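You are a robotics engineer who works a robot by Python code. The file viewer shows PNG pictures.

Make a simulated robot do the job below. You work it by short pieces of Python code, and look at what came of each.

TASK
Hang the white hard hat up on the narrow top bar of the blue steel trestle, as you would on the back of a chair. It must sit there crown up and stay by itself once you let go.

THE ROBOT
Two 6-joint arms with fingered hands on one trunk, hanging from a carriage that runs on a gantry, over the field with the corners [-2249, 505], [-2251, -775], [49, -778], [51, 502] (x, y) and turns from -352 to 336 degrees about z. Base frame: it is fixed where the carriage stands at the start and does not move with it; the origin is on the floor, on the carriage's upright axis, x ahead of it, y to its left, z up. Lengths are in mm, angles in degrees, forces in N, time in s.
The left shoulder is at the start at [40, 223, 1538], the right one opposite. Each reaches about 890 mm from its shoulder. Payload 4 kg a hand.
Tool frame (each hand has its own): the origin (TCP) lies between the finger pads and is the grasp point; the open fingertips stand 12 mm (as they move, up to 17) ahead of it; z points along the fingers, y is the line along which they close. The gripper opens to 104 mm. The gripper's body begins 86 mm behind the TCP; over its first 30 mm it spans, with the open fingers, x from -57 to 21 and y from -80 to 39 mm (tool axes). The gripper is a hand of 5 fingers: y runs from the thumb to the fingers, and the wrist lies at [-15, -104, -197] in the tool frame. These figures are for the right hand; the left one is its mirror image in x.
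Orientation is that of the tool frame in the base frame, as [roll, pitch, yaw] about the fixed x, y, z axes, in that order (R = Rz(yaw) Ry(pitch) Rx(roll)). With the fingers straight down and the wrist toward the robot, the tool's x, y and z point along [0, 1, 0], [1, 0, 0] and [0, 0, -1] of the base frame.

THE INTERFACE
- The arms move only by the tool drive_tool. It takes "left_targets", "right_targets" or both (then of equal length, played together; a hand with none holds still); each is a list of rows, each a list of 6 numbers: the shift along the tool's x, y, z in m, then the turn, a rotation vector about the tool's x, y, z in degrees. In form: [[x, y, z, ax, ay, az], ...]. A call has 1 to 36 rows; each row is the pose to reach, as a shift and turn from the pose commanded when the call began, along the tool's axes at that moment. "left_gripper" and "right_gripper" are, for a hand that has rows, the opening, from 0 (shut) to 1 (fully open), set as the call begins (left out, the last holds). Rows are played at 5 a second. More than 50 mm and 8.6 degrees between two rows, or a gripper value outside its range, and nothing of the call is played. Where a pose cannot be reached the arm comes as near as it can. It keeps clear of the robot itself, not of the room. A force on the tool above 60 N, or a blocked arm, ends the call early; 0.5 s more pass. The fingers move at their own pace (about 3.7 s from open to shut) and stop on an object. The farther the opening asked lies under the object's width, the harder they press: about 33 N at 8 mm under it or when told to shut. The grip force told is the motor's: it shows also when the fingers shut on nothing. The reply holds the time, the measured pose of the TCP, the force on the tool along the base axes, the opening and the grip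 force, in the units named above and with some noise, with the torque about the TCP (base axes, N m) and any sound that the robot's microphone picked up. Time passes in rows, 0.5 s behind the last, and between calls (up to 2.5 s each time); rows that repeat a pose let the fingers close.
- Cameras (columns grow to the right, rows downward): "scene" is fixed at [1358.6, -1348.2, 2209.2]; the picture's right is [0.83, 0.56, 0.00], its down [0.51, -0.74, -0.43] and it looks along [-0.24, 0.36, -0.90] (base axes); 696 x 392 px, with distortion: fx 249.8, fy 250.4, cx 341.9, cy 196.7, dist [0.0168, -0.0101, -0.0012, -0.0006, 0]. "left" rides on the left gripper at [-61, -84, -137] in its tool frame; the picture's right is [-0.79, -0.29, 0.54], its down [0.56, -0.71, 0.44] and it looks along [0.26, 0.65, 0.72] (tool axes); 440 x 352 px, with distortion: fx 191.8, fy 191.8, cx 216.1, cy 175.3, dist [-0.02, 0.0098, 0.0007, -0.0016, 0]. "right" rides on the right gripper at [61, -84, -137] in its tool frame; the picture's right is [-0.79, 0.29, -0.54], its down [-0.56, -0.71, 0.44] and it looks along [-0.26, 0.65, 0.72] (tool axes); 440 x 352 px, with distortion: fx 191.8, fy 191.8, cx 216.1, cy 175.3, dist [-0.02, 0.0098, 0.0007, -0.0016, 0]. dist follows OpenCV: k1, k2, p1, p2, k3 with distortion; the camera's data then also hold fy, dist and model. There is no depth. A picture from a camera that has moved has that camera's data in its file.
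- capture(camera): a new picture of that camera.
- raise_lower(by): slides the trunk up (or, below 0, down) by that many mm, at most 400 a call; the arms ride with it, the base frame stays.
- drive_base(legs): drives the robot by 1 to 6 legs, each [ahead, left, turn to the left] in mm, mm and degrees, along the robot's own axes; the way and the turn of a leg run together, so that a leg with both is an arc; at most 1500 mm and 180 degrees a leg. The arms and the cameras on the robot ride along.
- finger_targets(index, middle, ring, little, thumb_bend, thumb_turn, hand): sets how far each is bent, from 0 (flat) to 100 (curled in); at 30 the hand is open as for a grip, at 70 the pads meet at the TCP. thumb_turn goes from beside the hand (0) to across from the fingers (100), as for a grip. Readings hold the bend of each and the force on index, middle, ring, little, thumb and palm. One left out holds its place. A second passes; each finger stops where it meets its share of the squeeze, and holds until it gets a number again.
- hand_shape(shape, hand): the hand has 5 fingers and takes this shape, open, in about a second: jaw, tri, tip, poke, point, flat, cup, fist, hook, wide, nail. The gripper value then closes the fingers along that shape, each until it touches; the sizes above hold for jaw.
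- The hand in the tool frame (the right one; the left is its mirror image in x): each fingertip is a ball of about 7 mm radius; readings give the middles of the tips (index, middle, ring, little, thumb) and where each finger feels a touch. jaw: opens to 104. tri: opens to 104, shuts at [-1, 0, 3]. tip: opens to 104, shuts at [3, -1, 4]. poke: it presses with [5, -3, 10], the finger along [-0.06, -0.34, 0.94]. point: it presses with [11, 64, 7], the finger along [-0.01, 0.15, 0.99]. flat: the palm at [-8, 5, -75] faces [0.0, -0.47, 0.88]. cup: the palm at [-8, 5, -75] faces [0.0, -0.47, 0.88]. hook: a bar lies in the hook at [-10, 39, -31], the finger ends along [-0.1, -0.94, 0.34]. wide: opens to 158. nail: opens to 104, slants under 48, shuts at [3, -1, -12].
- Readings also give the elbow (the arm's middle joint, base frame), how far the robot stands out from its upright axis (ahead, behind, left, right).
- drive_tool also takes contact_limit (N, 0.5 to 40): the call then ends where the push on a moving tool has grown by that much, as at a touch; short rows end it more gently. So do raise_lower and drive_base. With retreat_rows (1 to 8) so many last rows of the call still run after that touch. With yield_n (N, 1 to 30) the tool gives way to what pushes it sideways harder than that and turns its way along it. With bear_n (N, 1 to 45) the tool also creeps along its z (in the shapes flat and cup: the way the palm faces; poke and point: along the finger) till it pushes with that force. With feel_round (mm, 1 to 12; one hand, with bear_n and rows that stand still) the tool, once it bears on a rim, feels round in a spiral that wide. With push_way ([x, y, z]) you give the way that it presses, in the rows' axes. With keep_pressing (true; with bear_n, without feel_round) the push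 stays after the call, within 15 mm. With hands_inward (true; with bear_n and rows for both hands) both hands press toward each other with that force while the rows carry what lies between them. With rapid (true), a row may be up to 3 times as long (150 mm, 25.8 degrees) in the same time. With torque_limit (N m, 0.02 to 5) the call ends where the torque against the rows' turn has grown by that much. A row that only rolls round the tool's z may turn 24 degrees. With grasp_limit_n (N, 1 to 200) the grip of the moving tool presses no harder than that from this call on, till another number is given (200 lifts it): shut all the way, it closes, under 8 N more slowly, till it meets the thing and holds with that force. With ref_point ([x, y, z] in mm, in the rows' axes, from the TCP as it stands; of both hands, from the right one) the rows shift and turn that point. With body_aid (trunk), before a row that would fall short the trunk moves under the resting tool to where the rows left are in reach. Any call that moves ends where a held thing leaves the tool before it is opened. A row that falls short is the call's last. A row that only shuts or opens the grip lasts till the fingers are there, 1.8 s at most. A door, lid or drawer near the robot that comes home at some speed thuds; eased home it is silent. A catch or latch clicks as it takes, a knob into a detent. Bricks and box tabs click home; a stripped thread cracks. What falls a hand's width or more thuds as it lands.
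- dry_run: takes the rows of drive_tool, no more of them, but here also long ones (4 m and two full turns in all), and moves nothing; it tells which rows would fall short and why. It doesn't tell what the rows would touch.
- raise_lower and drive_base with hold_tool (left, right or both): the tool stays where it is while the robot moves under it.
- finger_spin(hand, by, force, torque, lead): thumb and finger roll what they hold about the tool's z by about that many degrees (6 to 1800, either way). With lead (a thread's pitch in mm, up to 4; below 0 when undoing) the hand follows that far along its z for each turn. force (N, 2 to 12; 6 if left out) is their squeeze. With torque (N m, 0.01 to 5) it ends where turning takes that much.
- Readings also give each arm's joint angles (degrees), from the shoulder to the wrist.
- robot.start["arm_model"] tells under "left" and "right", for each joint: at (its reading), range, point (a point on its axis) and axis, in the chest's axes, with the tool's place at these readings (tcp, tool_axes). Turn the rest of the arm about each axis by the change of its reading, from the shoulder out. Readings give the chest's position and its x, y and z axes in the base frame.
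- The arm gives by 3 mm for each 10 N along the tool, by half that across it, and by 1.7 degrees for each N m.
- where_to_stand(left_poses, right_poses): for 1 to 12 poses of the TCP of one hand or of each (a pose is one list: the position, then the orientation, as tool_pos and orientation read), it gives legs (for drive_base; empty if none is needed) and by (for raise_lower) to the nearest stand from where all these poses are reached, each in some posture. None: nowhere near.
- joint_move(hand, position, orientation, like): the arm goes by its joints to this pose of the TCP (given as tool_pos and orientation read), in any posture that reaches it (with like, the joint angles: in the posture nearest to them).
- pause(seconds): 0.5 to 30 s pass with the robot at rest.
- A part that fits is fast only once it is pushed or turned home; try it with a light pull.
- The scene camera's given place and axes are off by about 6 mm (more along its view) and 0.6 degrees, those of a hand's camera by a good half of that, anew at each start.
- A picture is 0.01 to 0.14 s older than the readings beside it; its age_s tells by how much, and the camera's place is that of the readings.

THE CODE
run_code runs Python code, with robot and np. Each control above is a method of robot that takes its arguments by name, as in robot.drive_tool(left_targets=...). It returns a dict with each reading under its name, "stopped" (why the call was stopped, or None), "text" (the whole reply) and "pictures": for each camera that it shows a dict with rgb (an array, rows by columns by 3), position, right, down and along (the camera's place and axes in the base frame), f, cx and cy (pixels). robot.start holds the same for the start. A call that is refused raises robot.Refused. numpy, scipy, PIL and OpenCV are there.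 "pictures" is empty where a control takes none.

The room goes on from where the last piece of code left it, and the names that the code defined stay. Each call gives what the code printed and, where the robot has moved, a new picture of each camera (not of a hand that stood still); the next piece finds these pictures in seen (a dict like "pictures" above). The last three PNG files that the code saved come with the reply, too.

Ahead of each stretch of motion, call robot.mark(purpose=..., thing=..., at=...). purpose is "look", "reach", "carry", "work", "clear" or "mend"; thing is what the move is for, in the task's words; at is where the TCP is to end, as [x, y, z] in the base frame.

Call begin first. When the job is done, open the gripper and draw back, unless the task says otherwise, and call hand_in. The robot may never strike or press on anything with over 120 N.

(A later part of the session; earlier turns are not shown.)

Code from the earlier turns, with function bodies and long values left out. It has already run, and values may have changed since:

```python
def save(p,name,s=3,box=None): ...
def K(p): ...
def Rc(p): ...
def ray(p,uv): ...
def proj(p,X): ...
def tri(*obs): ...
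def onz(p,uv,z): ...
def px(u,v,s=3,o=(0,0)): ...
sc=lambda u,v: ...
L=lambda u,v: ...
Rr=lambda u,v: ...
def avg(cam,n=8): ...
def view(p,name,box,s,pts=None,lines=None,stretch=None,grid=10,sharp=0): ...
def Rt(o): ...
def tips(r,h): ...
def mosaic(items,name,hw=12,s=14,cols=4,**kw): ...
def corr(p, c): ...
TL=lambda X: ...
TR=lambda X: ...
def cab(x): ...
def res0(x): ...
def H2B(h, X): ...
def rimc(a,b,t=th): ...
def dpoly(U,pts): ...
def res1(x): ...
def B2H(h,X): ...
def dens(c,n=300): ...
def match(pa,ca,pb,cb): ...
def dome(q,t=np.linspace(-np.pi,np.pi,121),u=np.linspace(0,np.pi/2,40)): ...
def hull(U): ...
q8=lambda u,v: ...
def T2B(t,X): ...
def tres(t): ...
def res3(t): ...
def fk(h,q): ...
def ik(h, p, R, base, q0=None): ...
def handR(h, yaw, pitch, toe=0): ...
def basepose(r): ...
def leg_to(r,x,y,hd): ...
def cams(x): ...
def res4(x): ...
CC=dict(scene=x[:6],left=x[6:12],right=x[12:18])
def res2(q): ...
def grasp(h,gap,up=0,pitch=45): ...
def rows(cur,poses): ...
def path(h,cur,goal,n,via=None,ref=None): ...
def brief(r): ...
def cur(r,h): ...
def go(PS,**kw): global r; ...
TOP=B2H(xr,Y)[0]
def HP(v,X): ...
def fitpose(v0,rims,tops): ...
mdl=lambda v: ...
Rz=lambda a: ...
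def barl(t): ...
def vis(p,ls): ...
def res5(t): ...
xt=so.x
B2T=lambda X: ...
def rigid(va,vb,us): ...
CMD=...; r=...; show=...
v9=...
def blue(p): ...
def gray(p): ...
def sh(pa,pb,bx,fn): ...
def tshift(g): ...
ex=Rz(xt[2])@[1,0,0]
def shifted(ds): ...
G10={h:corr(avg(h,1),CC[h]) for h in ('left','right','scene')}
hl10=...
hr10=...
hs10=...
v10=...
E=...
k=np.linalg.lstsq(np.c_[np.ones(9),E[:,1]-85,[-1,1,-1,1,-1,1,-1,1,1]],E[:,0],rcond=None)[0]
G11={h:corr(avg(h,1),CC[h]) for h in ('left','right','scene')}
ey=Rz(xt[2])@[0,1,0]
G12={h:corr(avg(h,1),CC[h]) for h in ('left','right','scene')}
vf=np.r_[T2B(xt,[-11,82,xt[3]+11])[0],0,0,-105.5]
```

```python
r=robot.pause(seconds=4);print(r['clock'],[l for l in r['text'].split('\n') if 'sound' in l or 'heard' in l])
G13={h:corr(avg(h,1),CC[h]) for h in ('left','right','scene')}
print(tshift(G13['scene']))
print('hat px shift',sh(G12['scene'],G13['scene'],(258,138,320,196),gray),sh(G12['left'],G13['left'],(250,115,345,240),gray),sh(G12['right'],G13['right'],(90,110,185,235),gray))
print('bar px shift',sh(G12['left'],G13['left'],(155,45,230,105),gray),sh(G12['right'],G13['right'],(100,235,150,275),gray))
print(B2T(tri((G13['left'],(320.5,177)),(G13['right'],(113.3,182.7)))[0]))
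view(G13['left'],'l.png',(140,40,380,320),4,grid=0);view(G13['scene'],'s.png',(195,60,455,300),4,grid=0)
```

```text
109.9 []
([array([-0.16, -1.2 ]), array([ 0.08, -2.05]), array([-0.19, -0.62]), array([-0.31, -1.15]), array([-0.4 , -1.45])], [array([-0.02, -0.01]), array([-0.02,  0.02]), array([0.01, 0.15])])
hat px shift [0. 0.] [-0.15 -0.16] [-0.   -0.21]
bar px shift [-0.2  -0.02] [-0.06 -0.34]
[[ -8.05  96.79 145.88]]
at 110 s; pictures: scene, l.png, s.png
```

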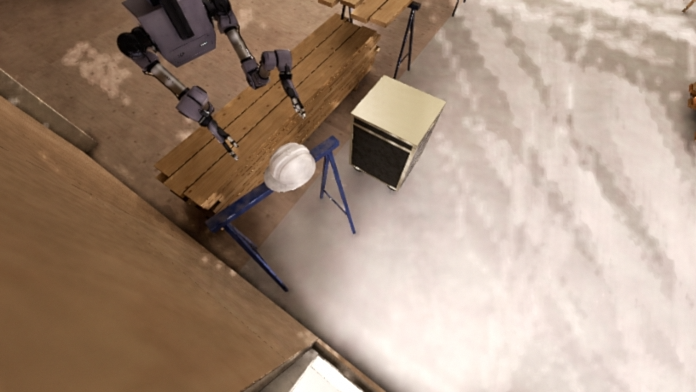

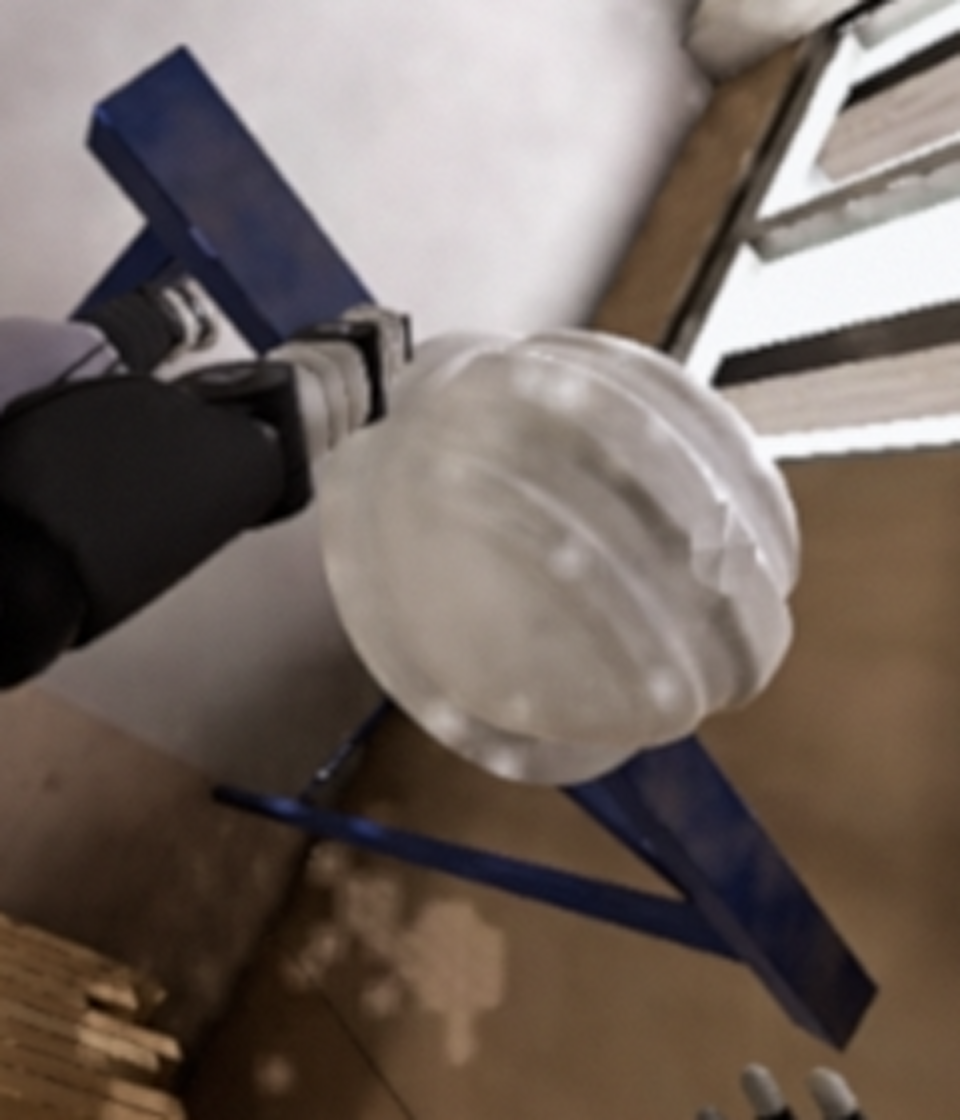

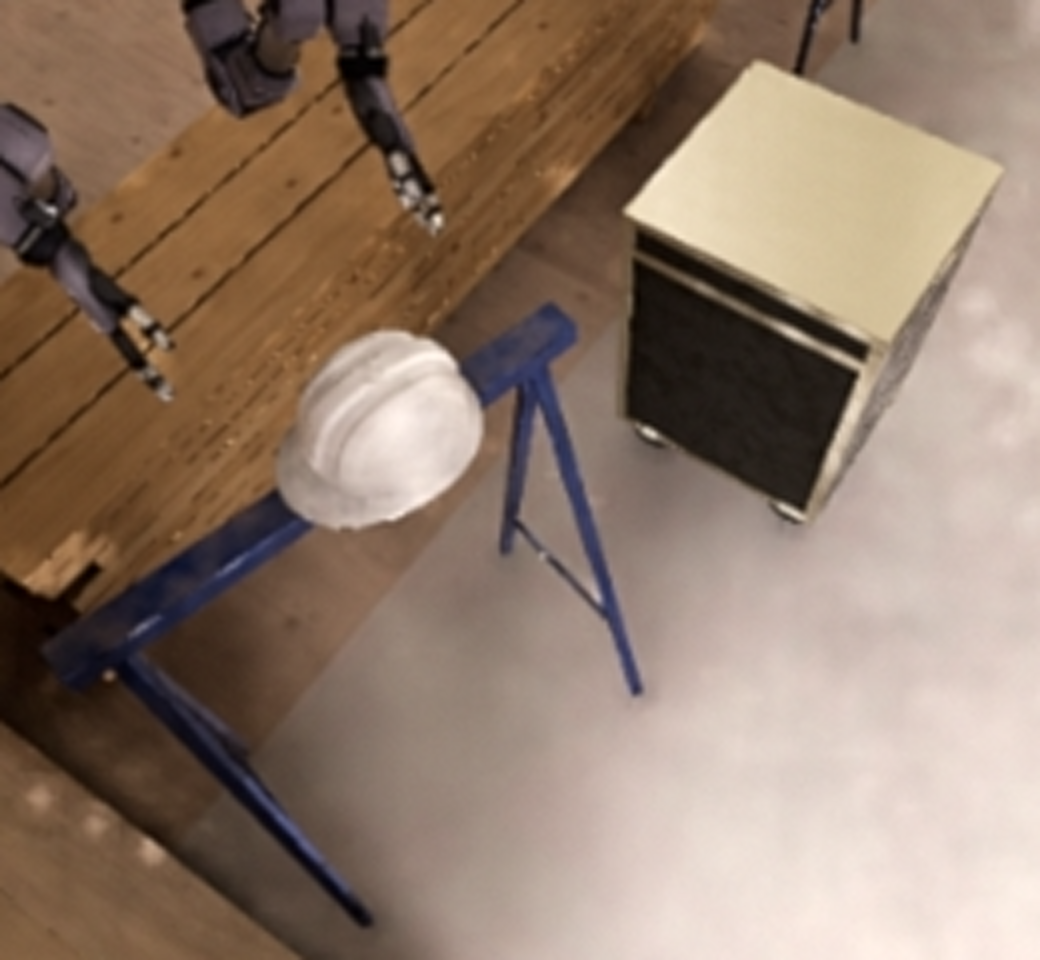

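Request:
hand_in()

```text
Handed in.
```

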